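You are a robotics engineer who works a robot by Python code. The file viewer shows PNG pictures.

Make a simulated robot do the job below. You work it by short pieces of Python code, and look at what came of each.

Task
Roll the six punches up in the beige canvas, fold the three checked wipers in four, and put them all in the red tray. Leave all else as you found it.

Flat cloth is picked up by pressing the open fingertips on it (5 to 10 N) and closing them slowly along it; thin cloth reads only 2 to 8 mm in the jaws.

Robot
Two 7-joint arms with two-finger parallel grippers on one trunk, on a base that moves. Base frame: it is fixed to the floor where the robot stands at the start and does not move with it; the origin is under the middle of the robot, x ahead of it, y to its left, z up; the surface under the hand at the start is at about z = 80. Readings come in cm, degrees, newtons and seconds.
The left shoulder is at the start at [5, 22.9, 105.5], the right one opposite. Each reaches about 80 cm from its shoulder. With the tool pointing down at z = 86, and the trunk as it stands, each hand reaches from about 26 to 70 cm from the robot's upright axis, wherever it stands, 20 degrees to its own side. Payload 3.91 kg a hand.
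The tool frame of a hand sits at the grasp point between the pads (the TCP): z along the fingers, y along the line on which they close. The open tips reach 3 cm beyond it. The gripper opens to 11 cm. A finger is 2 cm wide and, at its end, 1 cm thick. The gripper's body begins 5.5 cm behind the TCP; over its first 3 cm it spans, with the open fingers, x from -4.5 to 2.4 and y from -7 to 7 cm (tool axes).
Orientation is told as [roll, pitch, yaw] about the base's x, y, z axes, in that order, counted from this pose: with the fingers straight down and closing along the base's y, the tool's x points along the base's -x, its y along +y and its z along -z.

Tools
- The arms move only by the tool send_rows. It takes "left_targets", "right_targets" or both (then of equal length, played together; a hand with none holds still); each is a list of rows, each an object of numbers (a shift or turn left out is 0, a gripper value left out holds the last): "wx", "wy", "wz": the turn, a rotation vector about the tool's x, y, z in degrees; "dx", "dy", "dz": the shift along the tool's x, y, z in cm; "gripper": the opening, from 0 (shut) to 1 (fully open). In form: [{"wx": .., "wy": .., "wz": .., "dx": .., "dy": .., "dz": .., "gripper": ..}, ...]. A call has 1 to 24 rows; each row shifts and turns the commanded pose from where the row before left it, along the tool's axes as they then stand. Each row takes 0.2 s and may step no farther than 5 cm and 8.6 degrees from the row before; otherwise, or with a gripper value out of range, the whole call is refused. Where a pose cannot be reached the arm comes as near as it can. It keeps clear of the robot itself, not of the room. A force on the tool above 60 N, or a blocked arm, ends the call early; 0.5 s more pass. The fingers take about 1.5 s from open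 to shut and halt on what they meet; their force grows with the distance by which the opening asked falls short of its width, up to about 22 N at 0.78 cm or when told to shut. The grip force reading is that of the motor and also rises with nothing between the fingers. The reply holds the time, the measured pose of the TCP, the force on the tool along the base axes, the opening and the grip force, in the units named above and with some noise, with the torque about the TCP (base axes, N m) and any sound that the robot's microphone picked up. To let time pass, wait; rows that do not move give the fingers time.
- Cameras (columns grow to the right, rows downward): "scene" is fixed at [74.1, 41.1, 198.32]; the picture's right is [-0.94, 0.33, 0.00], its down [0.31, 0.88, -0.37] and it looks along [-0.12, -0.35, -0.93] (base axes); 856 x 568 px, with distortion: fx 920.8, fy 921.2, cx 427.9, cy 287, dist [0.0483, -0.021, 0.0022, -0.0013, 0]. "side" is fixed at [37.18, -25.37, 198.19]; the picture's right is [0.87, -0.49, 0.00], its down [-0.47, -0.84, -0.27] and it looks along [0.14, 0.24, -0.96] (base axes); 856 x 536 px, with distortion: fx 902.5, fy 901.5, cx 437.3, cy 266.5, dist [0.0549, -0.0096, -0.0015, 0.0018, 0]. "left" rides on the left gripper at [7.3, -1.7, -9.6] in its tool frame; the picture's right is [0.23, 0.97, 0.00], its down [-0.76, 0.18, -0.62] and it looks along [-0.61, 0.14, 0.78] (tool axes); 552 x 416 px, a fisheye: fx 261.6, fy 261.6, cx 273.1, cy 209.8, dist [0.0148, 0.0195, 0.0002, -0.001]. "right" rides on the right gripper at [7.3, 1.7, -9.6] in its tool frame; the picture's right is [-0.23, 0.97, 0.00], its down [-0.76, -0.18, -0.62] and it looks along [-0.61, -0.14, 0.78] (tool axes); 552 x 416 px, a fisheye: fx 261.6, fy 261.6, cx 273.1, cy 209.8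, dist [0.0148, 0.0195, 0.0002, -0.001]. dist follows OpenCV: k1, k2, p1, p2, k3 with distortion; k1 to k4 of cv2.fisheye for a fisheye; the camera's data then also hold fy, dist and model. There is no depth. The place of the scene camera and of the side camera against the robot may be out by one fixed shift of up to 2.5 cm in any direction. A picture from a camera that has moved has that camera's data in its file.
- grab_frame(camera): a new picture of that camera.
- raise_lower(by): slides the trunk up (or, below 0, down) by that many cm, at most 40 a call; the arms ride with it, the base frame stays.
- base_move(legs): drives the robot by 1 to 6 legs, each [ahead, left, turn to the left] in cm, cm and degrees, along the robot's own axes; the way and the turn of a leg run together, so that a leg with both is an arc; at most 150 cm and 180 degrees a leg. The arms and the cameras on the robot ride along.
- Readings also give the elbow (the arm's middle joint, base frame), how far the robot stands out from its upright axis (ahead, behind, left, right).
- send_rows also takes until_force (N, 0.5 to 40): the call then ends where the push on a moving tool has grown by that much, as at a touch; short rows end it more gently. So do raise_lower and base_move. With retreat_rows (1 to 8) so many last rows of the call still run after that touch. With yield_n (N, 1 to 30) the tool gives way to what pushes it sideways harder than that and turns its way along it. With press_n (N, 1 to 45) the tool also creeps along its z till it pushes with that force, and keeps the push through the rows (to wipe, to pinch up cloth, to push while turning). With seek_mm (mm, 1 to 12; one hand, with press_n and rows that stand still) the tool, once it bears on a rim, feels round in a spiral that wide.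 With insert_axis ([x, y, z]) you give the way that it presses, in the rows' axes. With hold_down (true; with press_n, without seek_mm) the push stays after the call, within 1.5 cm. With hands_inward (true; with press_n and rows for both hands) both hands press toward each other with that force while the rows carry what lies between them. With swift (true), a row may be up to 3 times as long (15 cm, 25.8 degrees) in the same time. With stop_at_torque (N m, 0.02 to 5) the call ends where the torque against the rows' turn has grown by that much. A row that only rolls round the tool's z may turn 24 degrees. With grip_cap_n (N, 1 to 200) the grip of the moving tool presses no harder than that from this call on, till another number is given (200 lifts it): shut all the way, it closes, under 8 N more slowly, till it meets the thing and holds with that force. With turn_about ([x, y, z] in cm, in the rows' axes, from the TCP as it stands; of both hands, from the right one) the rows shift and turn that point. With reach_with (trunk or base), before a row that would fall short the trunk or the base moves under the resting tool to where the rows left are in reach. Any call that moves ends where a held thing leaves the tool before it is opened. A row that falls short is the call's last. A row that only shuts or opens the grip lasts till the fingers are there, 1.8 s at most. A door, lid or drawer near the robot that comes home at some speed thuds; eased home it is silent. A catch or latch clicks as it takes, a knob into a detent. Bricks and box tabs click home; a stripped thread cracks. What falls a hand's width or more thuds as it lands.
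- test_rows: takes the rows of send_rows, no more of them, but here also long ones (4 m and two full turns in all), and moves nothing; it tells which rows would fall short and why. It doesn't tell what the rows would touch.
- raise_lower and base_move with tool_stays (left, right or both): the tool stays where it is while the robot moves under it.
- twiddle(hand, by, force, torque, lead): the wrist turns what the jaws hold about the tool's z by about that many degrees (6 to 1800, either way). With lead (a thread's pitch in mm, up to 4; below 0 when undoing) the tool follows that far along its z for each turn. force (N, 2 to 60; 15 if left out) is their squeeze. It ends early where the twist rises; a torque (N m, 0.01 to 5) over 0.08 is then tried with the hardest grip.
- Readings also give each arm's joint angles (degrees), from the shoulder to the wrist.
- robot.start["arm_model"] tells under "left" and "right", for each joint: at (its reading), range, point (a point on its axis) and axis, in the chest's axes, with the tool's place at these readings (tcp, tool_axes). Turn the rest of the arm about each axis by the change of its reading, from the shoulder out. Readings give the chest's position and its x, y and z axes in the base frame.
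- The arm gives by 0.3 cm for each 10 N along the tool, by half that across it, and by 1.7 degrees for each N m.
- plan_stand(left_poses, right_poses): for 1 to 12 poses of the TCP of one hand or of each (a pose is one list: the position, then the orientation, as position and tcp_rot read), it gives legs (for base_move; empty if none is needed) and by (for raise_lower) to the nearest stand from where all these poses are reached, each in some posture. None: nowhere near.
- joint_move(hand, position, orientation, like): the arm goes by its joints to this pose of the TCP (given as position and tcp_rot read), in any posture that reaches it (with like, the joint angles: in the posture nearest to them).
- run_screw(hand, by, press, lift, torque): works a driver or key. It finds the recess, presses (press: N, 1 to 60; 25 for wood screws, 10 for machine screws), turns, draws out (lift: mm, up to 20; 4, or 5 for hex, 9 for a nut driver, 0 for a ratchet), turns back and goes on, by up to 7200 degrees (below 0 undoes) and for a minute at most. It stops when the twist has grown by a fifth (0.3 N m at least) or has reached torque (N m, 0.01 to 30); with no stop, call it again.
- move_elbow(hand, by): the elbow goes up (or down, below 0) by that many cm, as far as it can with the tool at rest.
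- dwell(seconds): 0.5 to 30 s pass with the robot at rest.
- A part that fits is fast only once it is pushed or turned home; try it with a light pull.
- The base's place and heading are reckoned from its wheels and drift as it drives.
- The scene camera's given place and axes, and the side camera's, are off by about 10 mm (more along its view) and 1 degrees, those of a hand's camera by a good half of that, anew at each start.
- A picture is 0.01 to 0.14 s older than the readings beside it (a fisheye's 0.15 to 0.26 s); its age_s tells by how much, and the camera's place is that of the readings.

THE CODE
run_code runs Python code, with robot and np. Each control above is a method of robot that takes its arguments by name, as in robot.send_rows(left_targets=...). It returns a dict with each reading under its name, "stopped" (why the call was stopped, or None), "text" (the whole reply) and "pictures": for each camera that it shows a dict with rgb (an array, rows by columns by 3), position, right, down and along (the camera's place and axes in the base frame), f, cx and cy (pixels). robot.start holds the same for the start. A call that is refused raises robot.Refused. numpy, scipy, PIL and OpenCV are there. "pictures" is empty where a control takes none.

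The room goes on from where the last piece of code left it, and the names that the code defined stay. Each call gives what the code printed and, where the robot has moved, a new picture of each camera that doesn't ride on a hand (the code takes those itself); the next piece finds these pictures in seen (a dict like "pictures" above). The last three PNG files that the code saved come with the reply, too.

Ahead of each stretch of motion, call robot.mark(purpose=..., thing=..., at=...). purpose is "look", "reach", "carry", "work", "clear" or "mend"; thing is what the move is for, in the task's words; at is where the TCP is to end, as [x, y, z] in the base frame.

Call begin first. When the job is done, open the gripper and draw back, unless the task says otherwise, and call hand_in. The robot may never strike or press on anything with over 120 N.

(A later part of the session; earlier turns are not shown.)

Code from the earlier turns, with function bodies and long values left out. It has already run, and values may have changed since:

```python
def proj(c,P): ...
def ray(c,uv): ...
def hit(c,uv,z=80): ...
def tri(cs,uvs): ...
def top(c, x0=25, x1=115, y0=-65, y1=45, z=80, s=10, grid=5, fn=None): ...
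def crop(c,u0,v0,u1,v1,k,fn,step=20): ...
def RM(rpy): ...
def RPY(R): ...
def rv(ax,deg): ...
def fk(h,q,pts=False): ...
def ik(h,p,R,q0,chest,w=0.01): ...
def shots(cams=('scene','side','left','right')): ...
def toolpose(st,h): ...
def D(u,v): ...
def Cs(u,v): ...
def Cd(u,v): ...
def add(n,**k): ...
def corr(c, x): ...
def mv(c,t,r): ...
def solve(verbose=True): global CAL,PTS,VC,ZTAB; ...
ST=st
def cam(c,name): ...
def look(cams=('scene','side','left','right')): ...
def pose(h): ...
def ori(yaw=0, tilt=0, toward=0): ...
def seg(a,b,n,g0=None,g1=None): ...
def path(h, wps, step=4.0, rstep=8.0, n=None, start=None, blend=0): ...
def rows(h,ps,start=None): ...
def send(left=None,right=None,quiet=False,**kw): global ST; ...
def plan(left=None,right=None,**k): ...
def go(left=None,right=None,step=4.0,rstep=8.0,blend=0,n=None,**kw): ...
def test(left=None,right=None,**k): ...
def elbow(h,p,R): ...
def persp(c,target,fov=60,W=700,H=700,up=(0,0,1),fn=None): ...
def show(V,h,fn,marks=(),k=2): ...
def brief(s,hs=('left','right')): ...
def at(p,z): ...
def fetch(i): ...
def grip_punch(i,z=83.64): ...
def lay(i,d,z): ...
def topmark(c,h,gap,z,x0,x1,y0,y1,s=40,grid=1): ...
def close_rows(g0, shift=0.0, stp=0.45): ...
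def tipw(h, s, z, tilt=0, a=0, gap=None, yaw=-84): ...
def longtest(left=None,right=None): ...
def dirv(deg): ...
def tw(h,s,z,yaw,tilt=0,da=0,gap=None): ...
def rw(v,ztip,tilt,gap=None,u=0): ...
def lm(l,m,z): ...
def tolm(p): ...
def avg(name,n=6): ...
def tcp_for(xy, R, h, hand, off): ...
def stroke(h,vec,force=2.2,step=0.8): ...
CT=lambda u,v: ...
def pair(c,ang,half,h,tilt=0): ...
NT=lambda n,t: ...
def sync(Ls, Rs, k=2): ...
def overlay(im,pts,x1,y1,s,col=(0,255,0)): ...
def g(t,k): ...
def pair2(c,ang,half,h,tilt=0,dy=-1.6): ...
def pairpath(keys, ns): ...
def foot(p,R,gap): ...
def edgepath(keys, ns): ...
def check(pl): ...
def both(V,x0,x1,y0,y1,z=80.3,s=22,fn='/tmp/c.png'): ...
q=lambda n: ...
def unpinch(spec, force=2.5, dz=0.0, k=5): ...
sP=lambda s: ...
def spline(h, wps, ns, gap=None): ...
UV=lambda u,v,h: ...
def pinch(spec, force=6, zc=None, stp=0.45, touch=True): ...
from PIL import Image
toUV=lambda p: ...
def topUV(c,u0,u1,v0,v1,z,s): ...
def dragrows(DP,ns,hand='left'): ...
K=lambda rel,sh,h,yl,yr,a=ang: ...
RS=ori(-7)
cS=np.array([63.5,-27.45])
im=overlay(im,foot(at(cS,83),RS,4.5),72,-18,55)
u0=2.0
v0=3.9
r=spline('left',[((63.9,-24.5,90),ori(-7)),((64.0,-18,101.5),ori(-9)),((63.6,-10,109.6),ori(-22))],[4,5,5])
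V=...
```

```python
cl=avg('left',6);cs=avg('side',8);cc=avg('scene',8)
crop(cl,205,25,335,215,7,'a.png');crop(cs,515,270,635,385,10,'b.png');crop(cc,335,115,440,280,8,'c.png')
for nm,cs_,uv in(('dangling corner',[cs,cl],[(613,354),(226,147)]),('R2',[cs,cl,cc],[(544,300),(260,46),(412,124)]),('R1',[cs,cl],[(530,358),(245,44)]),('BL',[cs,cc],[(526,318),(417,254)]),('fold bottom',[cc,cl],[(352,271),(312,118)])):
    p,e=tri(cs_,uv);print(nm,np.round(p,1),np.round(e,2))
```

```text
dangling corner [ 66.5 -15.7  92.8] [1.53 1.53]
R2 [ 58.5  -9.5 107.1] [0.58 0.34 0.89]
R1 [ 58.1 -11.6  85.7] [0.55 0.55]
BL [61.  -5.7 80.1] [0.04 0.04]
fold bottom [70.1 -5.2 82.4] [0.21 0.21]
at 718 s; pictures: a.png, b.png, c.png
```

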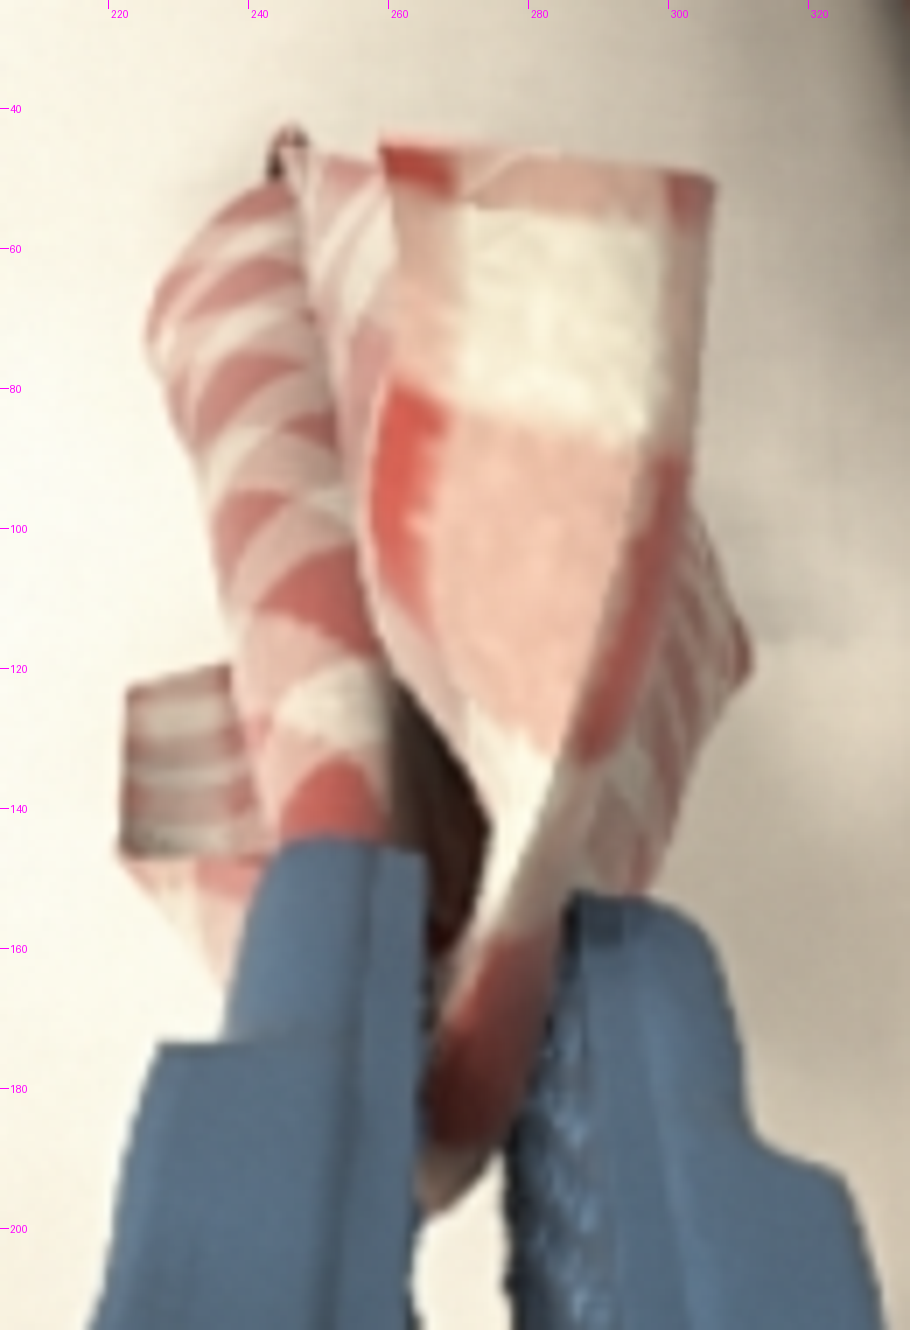

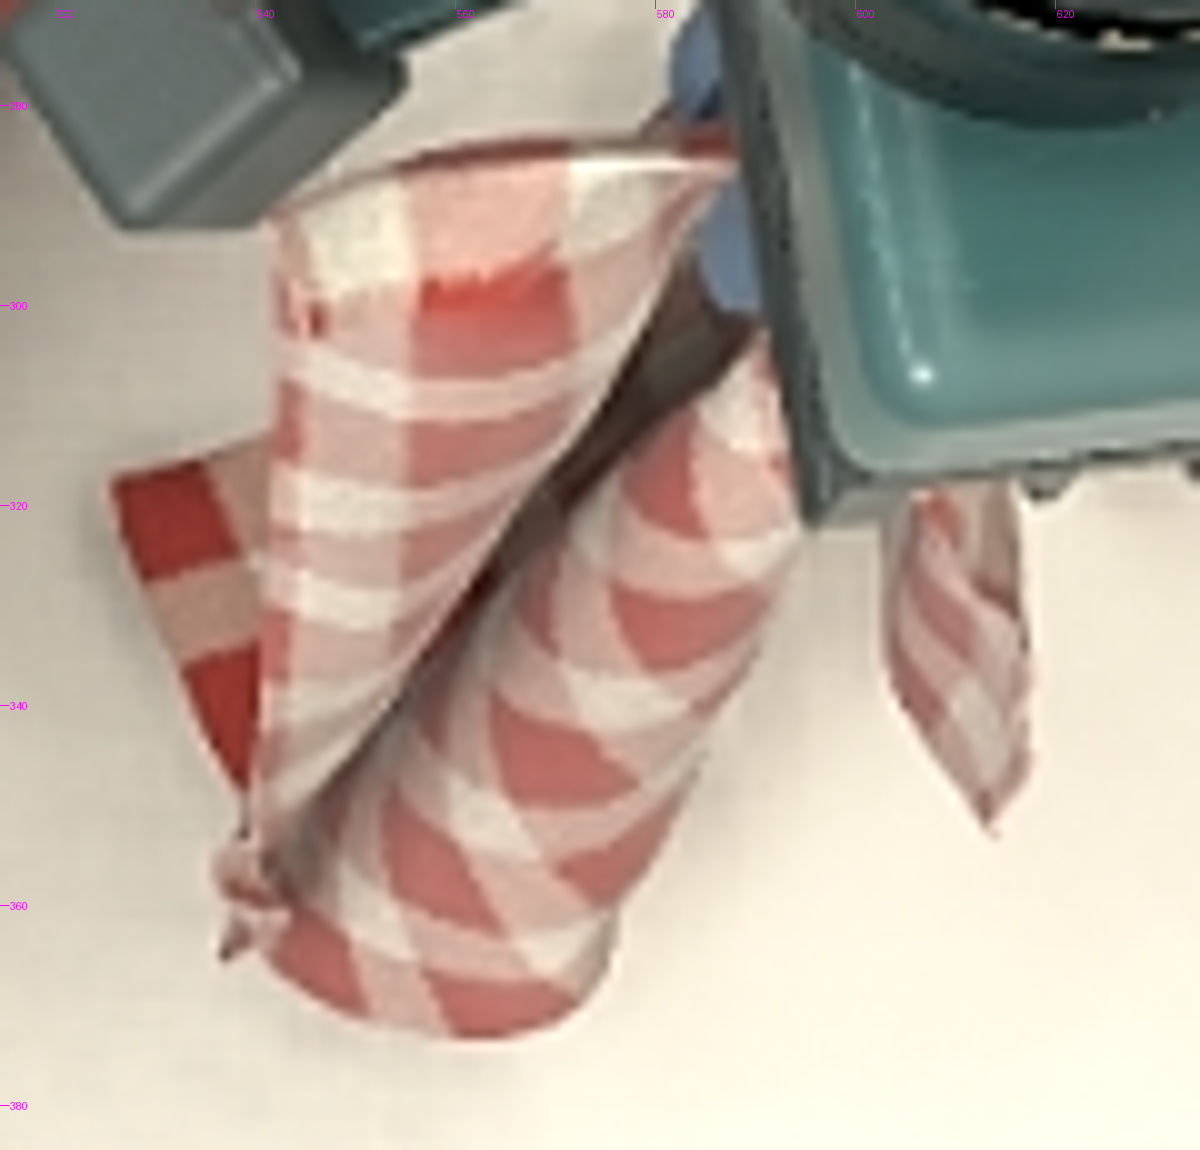

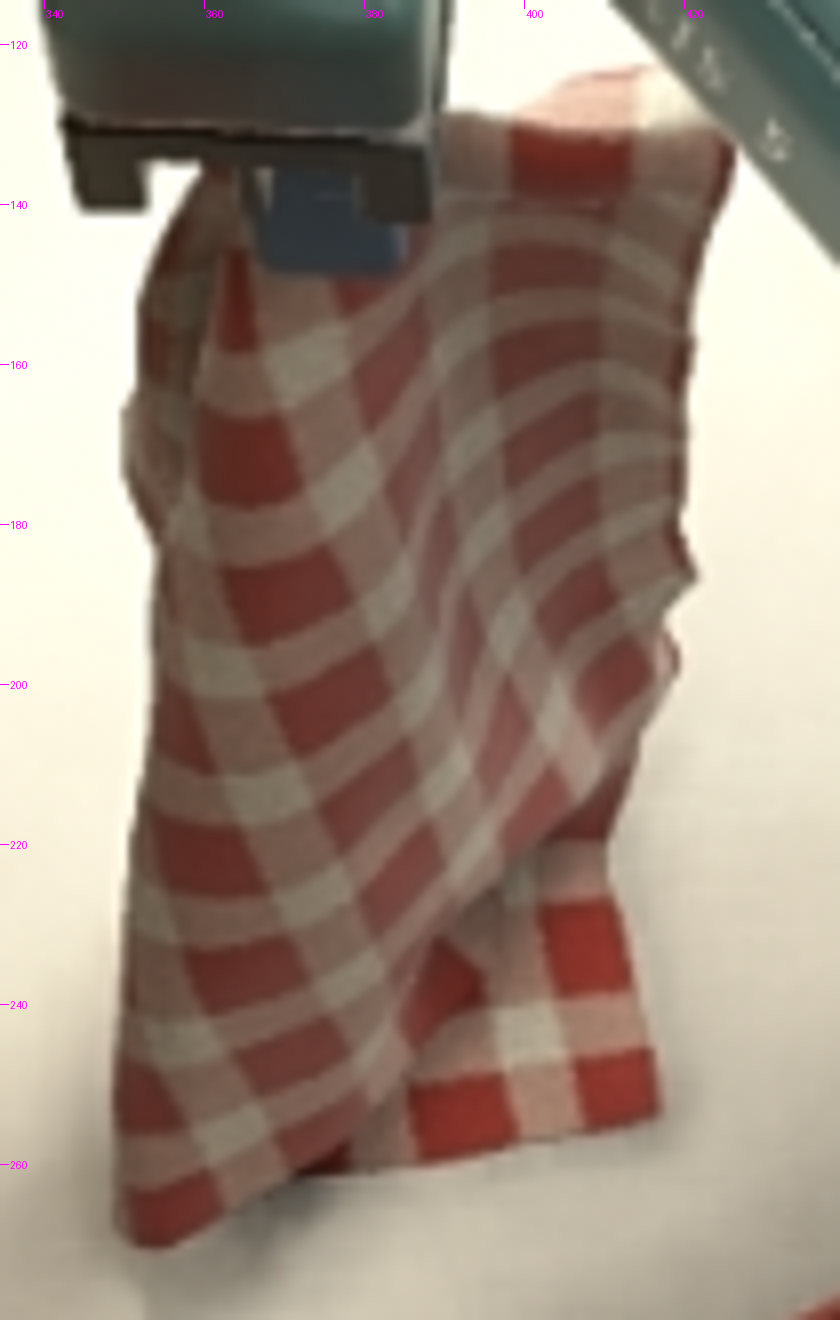

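```python
robot.mark(purpose='mend',thing='red checked wiper',at=[58.3,-32.5,84.6])
r=spline('left',[((59.6,-10.3,105.2),ori(-12)),((58.8,-17,98.6),ori(-5)),((58.5,-26,90.8),ori(-3)),((58.4,-32.5,85.0),ori(-3))],[4,4,5,5])
if check({'left':r}):
    send(left=r)
    V=look();show(V,'left','b.png');both(V,46,82,-42,2,80.3,19,'a.png')
```

```text
every row is in reach
  l [ 58.45 -32.6   85.08] [ 0.  -0.1 -3.3] F [ 0.2 -0.1  0. ] gap 0.81 gf 22.0 elb [ 52.  -4. 109.]
at 722 s; pictures: scene, side, b.png, a.png
```

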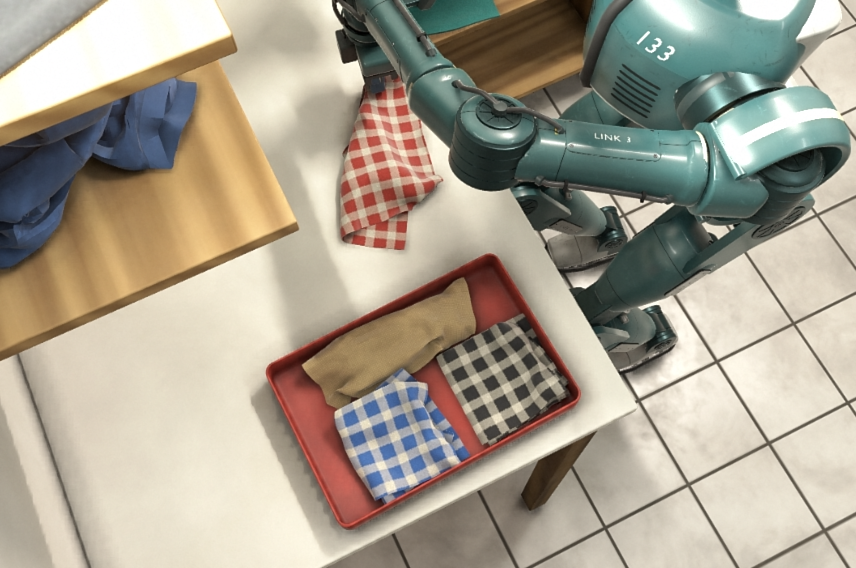

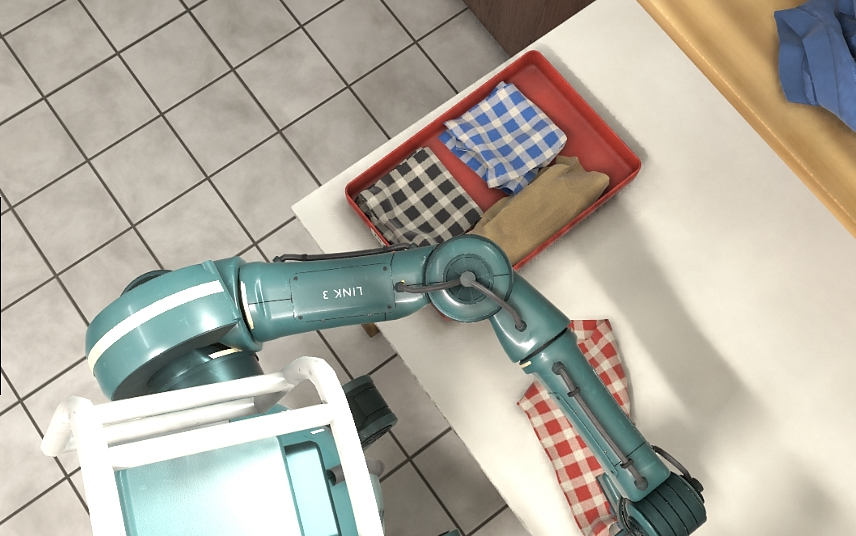

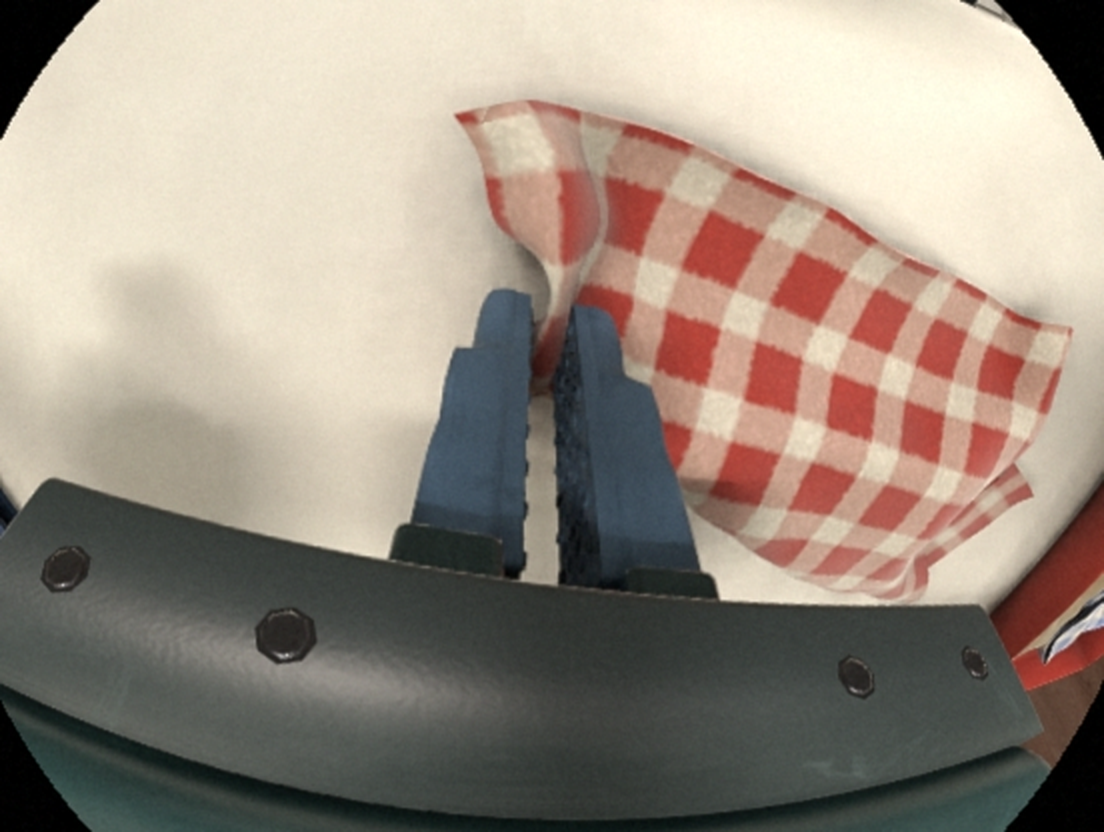

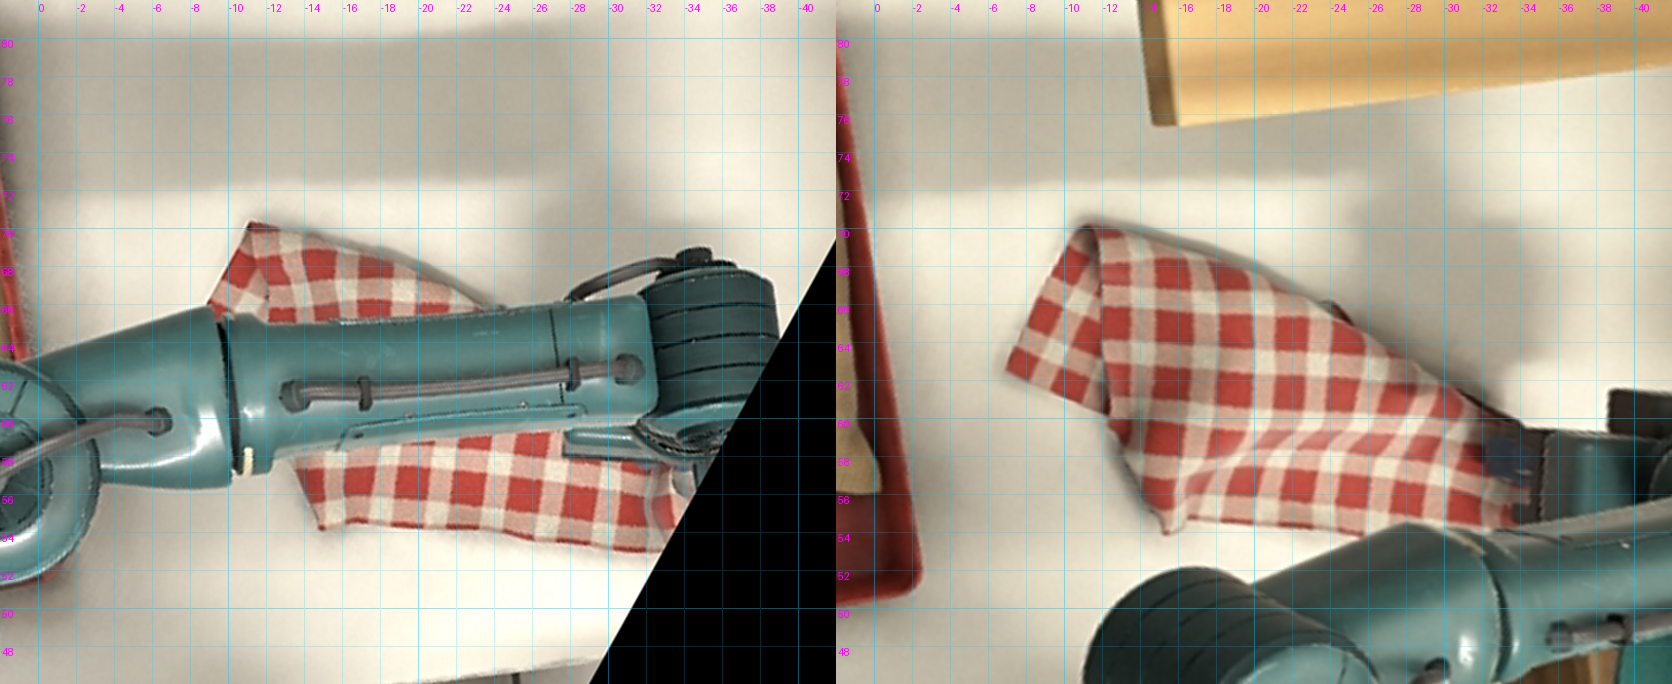

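```python
robot.mark(purpose='mend',thing='red checked wiper',at=[57.3,-16.5,87.5])
pL,RL0=pose('left')
ps=[(pL+[0,-0.4,-0.5],RL0,None),(pL+[0,-0.9,-0.8],RL0,1.8),(pL+[0,-1.6,-0.8],RL0,2.7),(pL+[0,-2.4,-0.7],RL0,3.4),(pL+[0,-3.2,-0.3],RL0,3.4),(pL+[0,-3.5,1.2],RL0,3.4)]
send(left=rows('left',ps),quiet=True)
V=look(('left',));show(V,'left','c.png')
r=spline('left',[((58.3,-33,89.5),ori(-8)),((57.6,-22,90),ori(-30)),((57.0,-16.5,87.5),ori(-45))],[2,4,4])
if check({'left':r}):
    send(left=r)
    V=look();show(V,'left','b.png');both(V,46,82,-42,2,80.3,19,'a.png')
```

```text
every row is in reach
  l [ 57.04 -16.41  87.49] [ -0.1  -0.5 -45.1] F [ 0.3 -0.5  0.6] gap 3.37 gf 0.1 elb [ 54.  14. 104.]
at 726 s; pictures: scene, side, c.png, b.png, a.png
```

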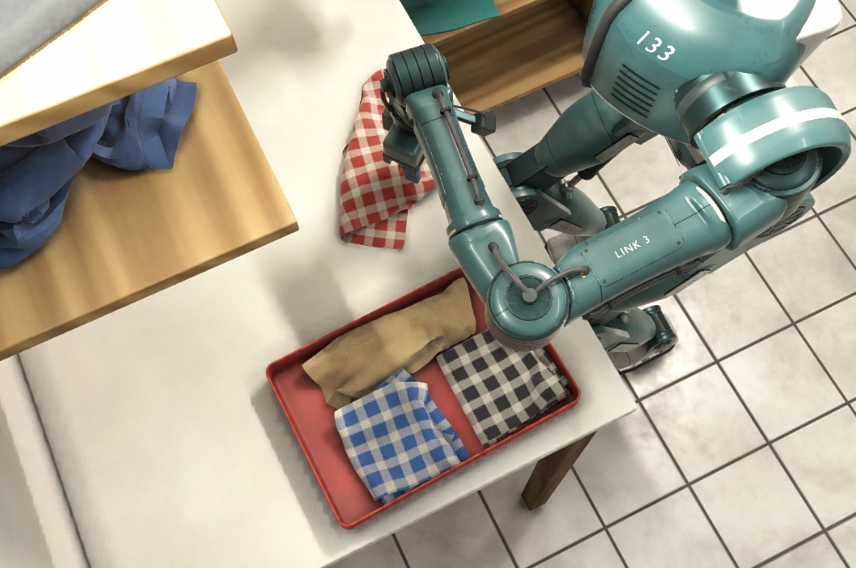

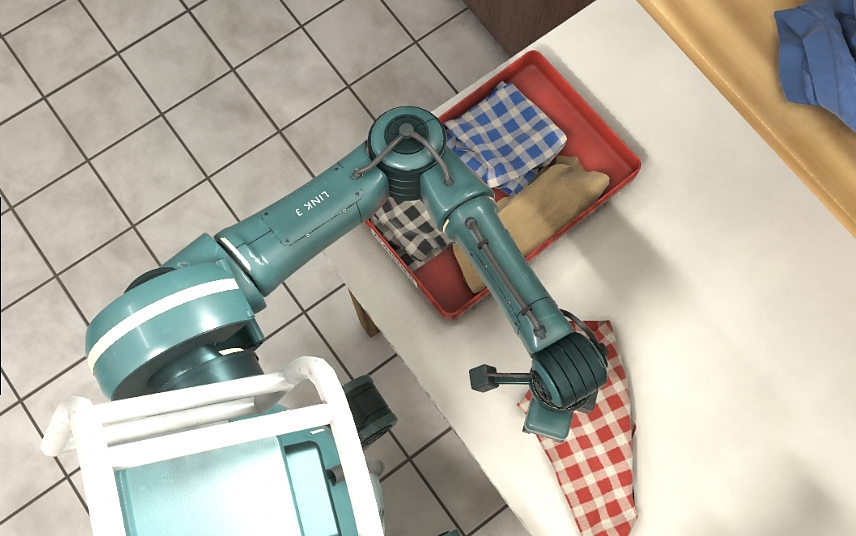

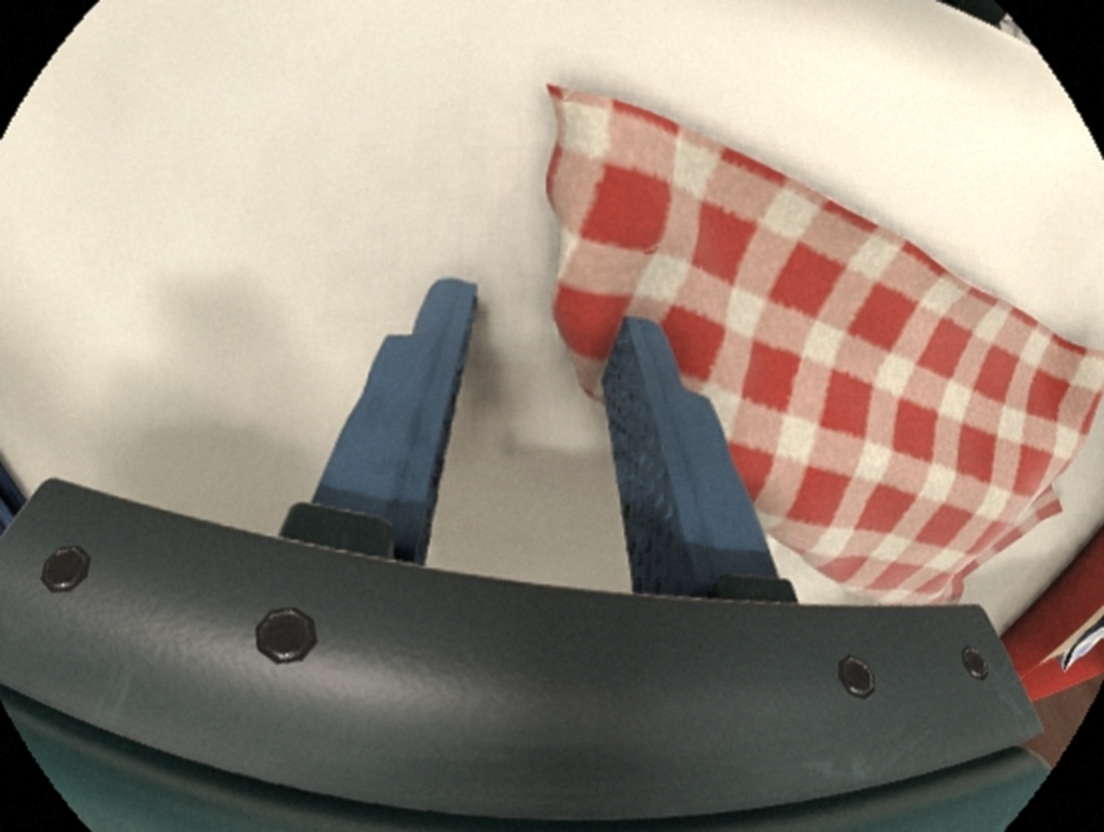

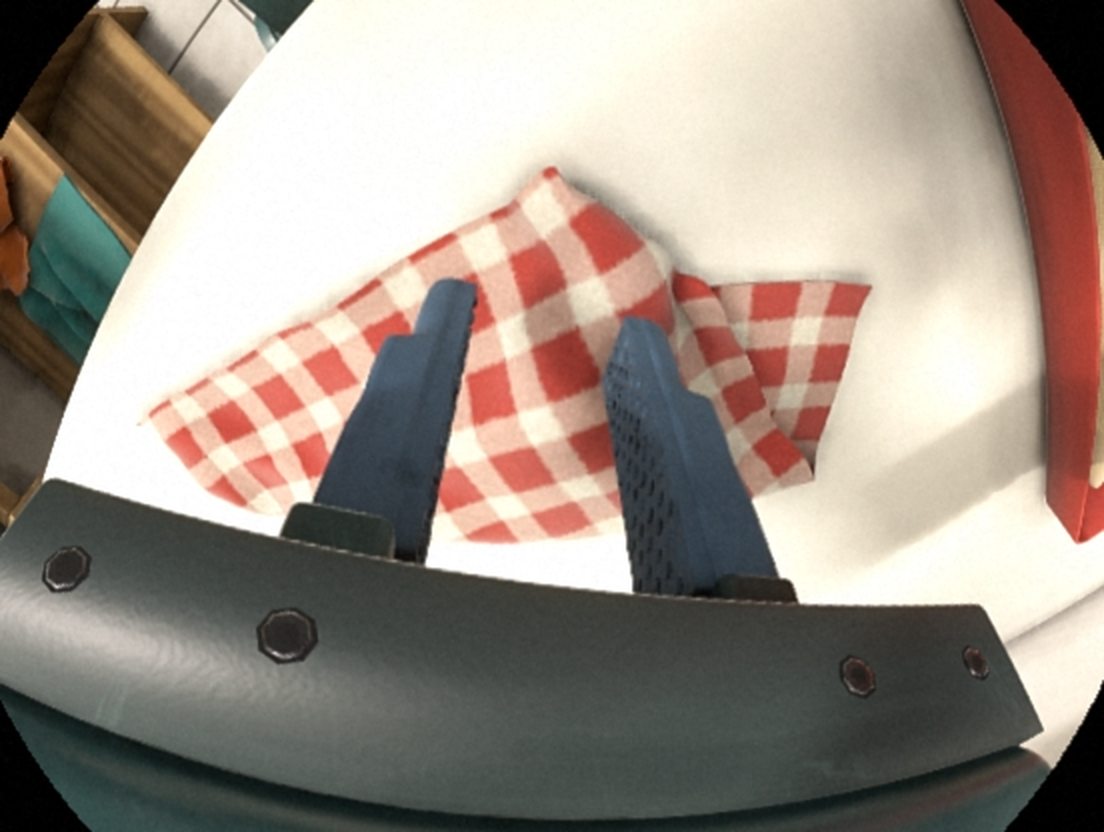

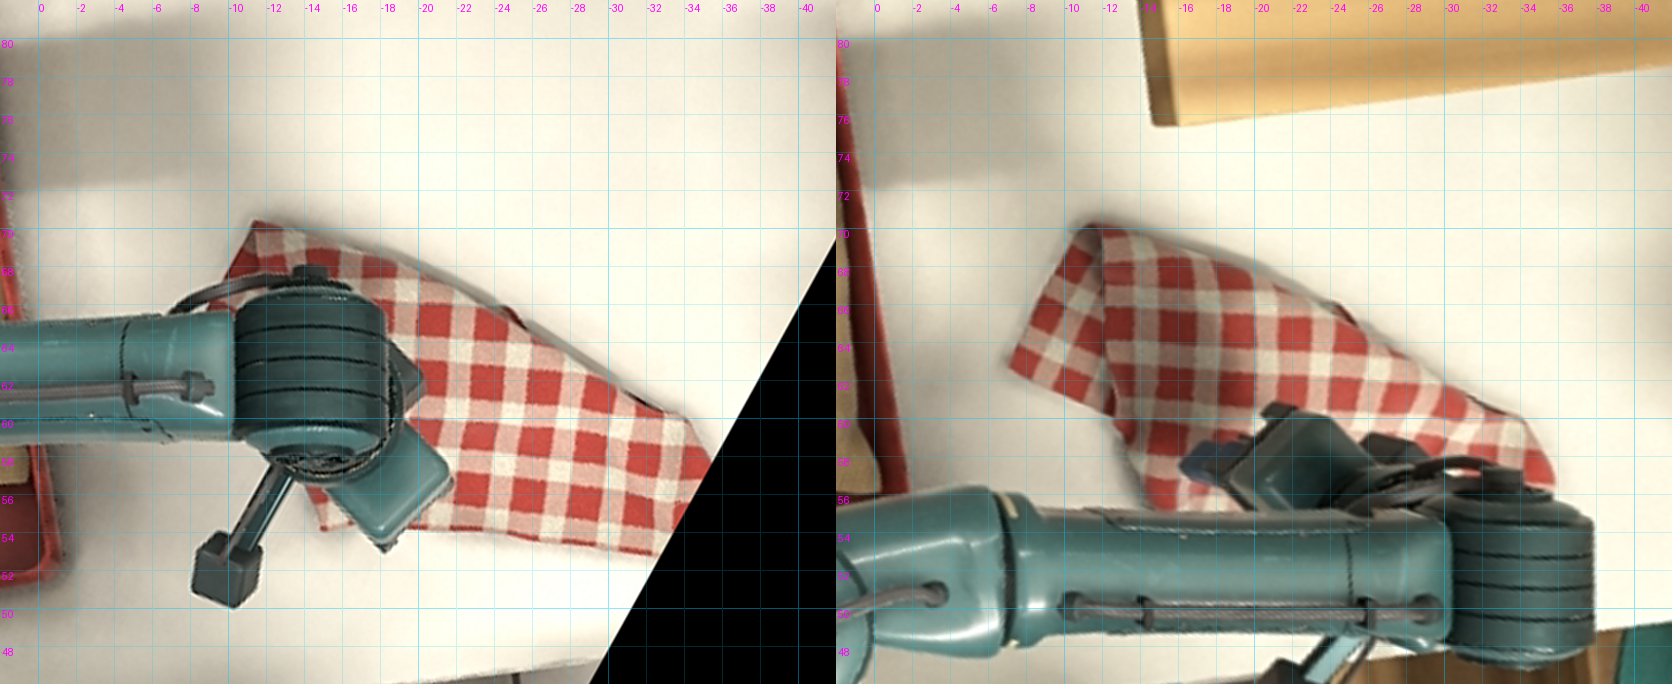

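```python
print(hit(V['left'],[(70,212)],80.3))
robot.mark(purpose='reach',thing='red checked wiper, corner',at=[54.8,-34,83.0])
rr=spline('right',[((54.0,-38,90),ori(-136)),((54.8,-34,86.6),ori(-137))],[4,4],gap=3.3)
rl=spline('left',[((56.5,-9,91),ori(-45)),((56,-2,94),ori(-45))],[4,4])
pl={'left':rl,'right':rr}
if check(pl):
    send(**pl)
    V=look();show(V,'right','b.png')
    Image.fromarray(top(V['right'],x0=48,x1=64,y0=-41,y1=-25,z=80.3,s=55,grid=2)).save('a.png');both(V,46,82,-42,2,80.3,19,'c.png')
```

```text
[[ 52.53 -35.65  80.3 ]]
every row is in reach
  l [55.95 -2.11 94.13] [  0.1   0.1 -45.2] F [ 0.4 -0.9  0.1] gap 3.37 gf 0.1 elb [ 49.  26. 106.]
  r [ 54.76 -33.99  86.54] [   0.    -0.1 -136.7] F [-0.2 -0.1  0.2] gap 3.37 gf 0.0 elb [ 43. -62. 108.]
at 728 s; pictures: scene, side, b.png, a.png, c.png
```

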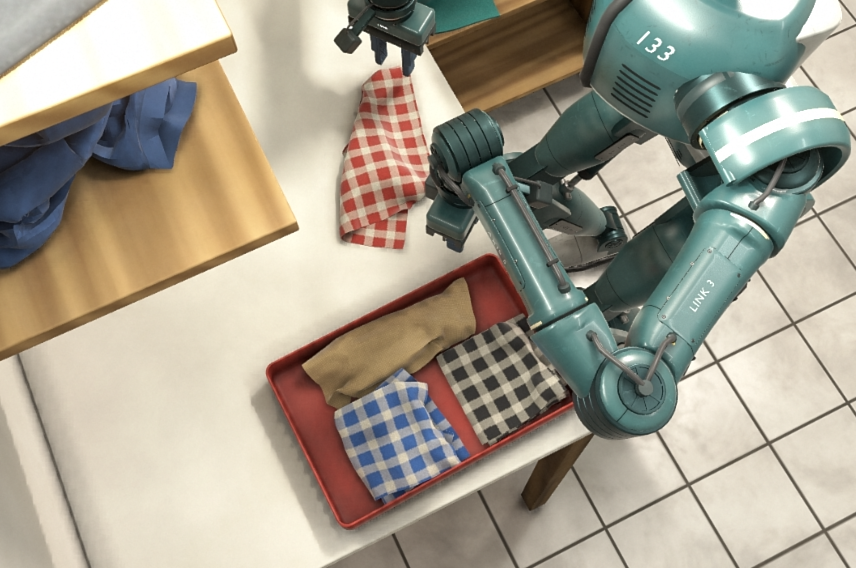

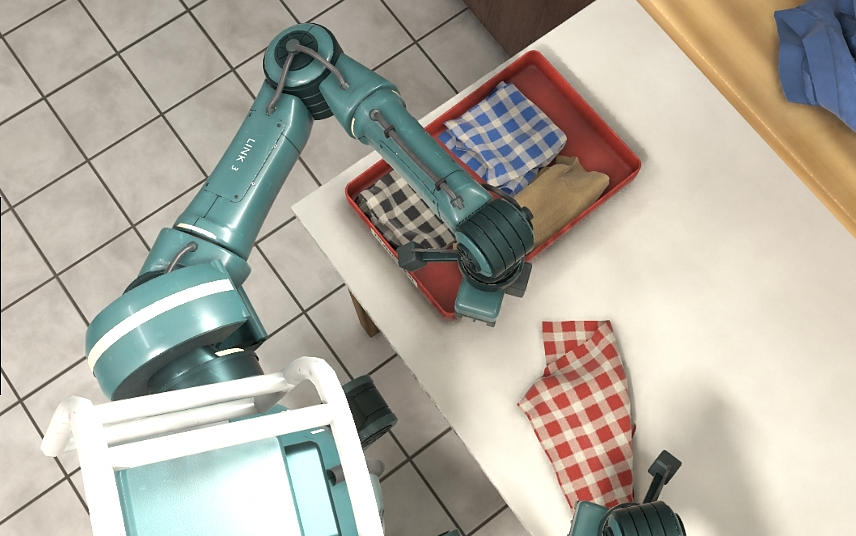

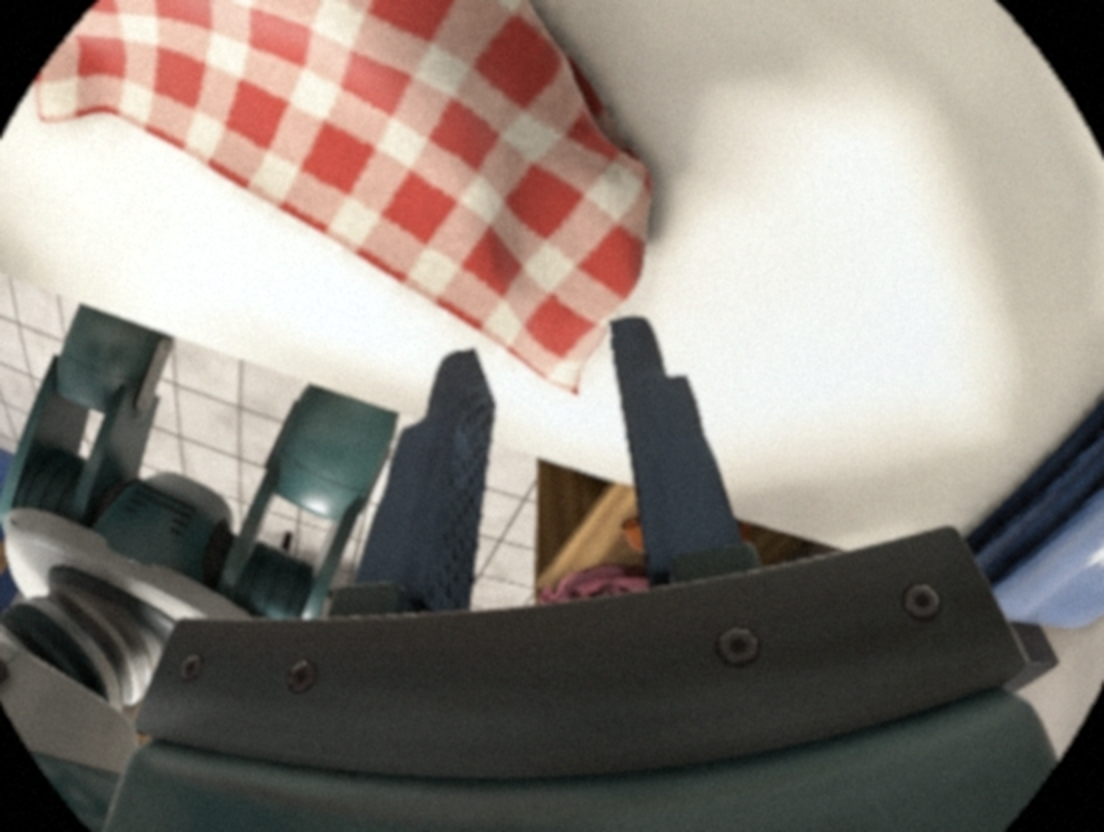

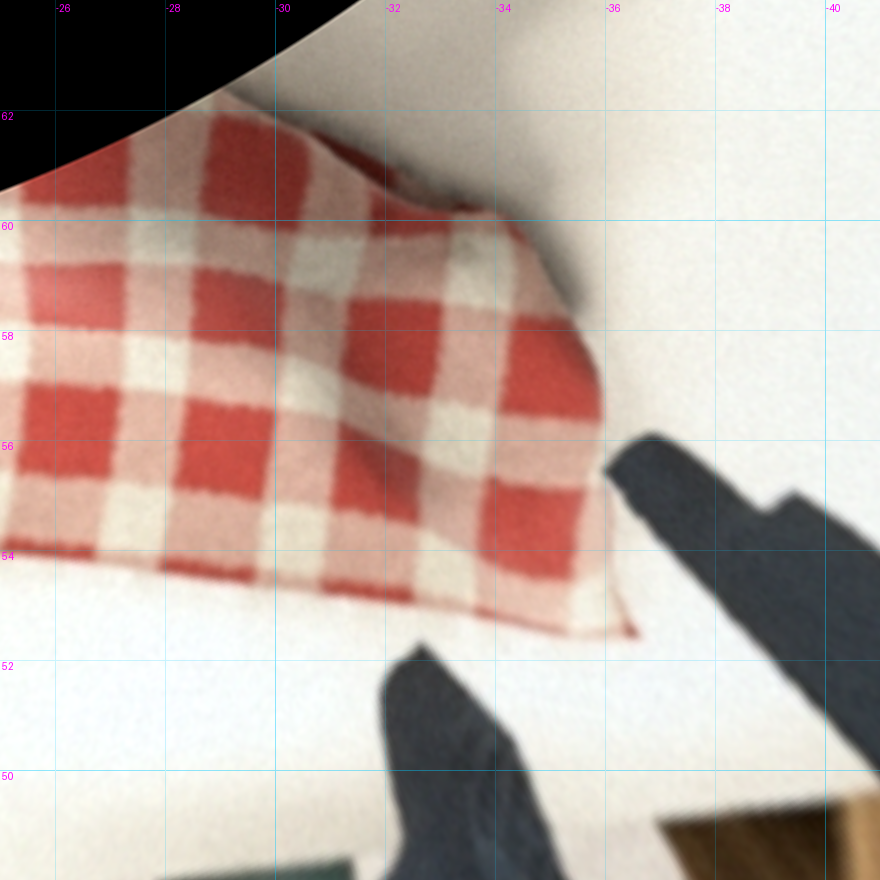

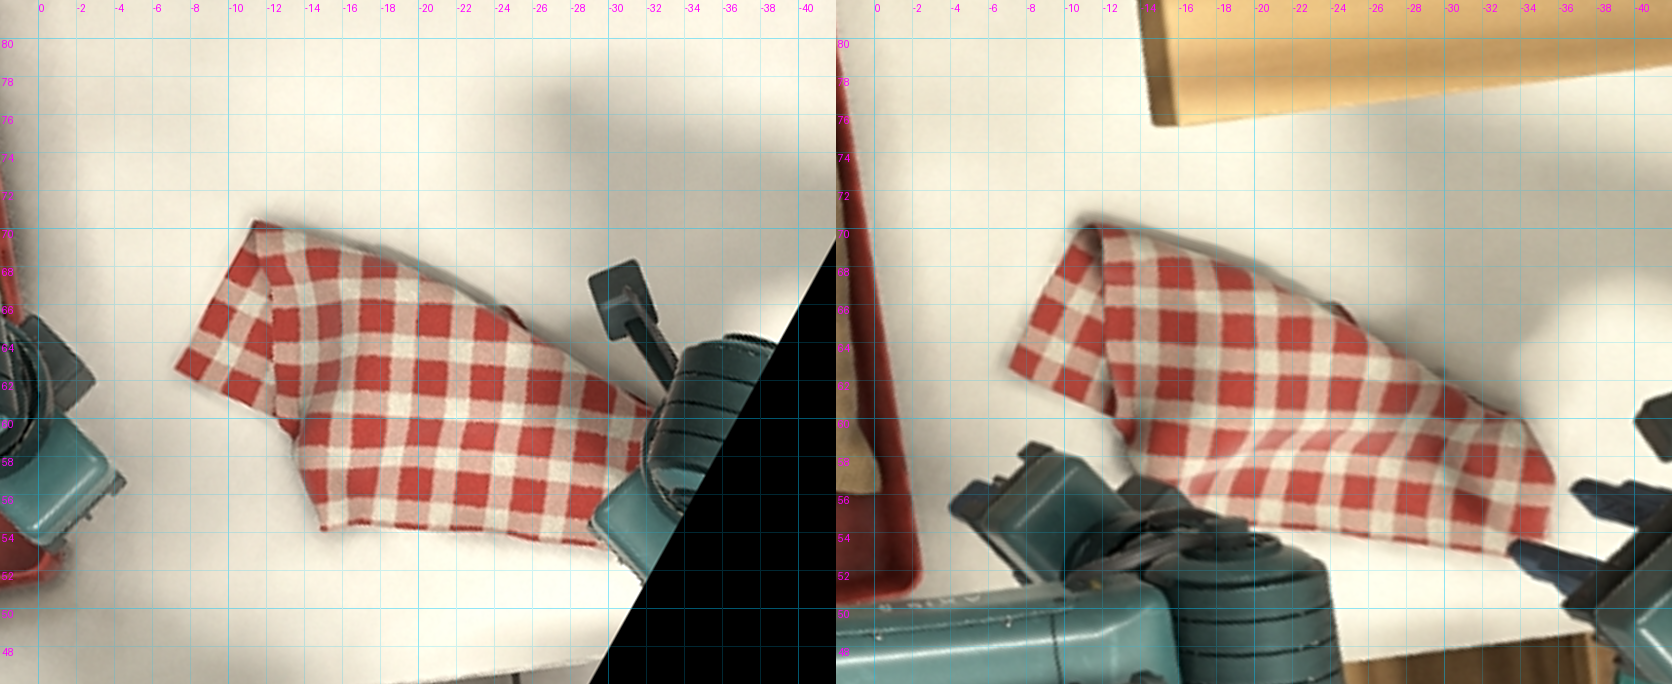

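```python
cR=np.array([55.0,-33.75]);RR=ori(-141)
go(right=[(at(cR,84.6),RR)],step=0.9,quiet=True)
pinch({'right':(cR,RR,3.37,(0,0,0))},force=7)
if ST['right_gripper_force']<9: send(right=[{'gripper':0.083},{},{'gripper':0.0},{},{}],press_n=7)
V=look(('right',));show(V,'right','a.png')
```

```text
r [ 55.09 -33.7   83.  ] [   0.3    0.4 -141.2] F [ 0.  -0.9  7.1] gap 0.59 gf 4.8 elb [ 44. -61. 106.]
  r [ 55.09 -33.7   83.01] [   0.1    0.2 -141. ] F [-0.5  1.1  6.9] gap 0.26 gf 7.5 elb [ 44. -61. 106.]
at 744 s; pictures: scene, side, a.png
```

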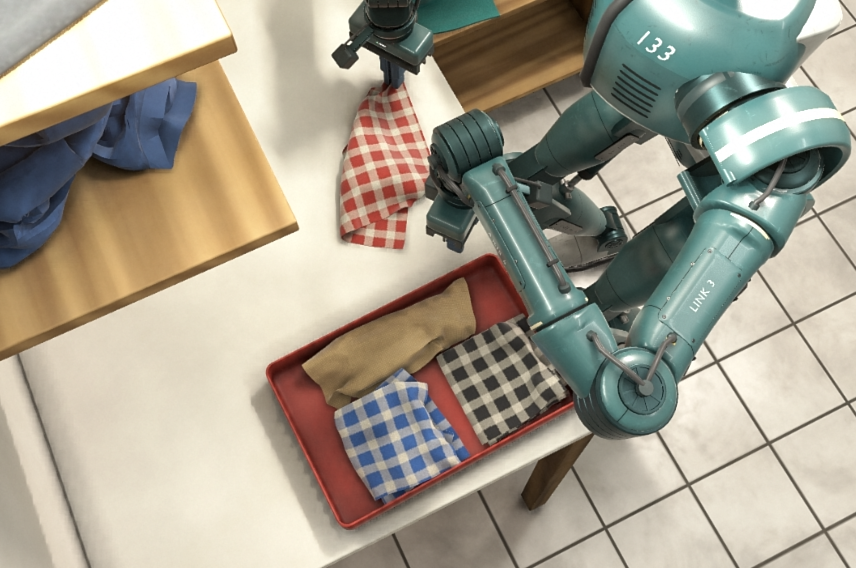

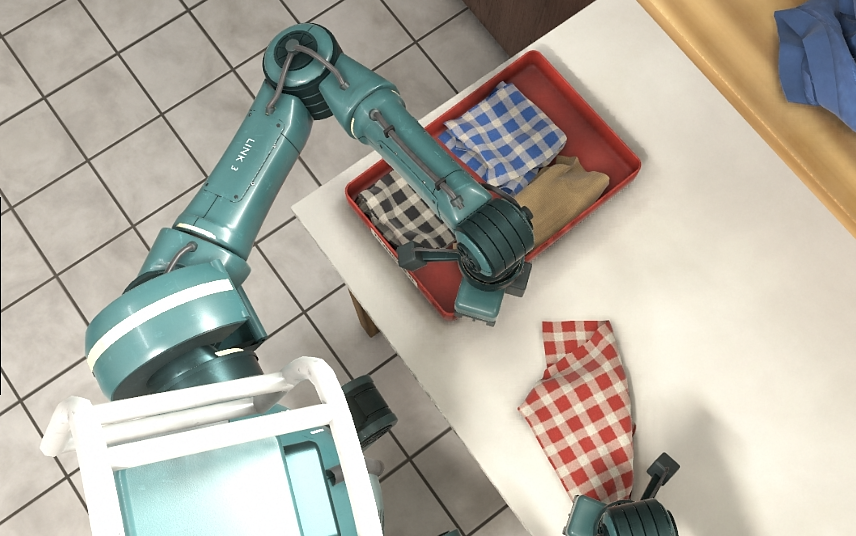

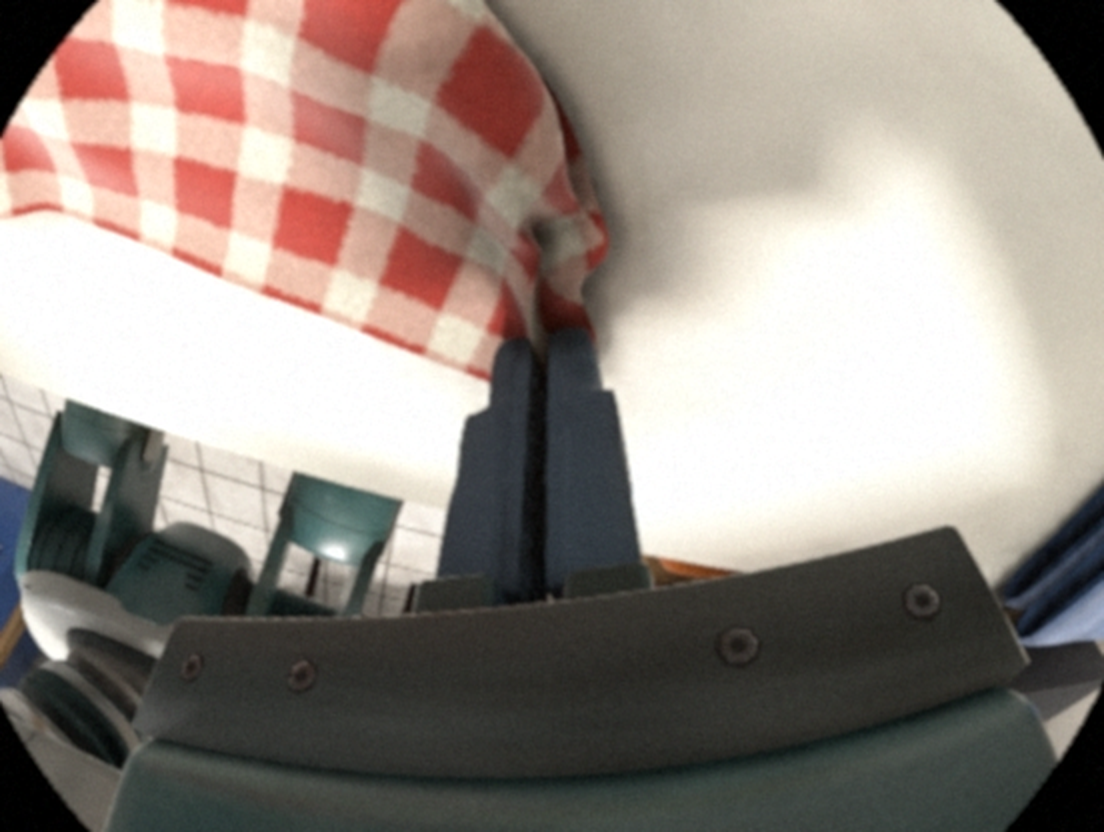

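```python
send(right=[{'gripper':0.083},{},{'gripper':0.029},{'gripper':0.0},{},{}],press_n=7)
robot.mark(purpose='mend',thing='red checked wiper',at=[57,-19.5,107.6])
r=spline('right',[((55.5,-31,92),ori(-141)),((56.5,-24,102),ori(-138)),((57,-19.5,107.8),ori(-135))],[4,4,4])
if check({'right':r}):
    send(right=r)
    V=look();show(V,'right','a.png');crop(V['scene'],300,0,540,280,4,'b.png');show(V,'left','c.png')
```

```text
r [ 55.14 -33.78  82.99] [   0.     0.3 -141. ] F [ 0.4 -1.3  7.2] gap 0.33 gf 2.5 elb [ 44. -61. 106.]
every row is in reach
  r [ 57.1  -19.43 107.53] [  -0.1   -0.4 -135.2] F [-0.7 -0.1 -0.1] gap 0.22 gf 22.3 elb [ 50. -48. 119.]
at 756 s; pictures: scene, side, a.png, b.png, c.png
```

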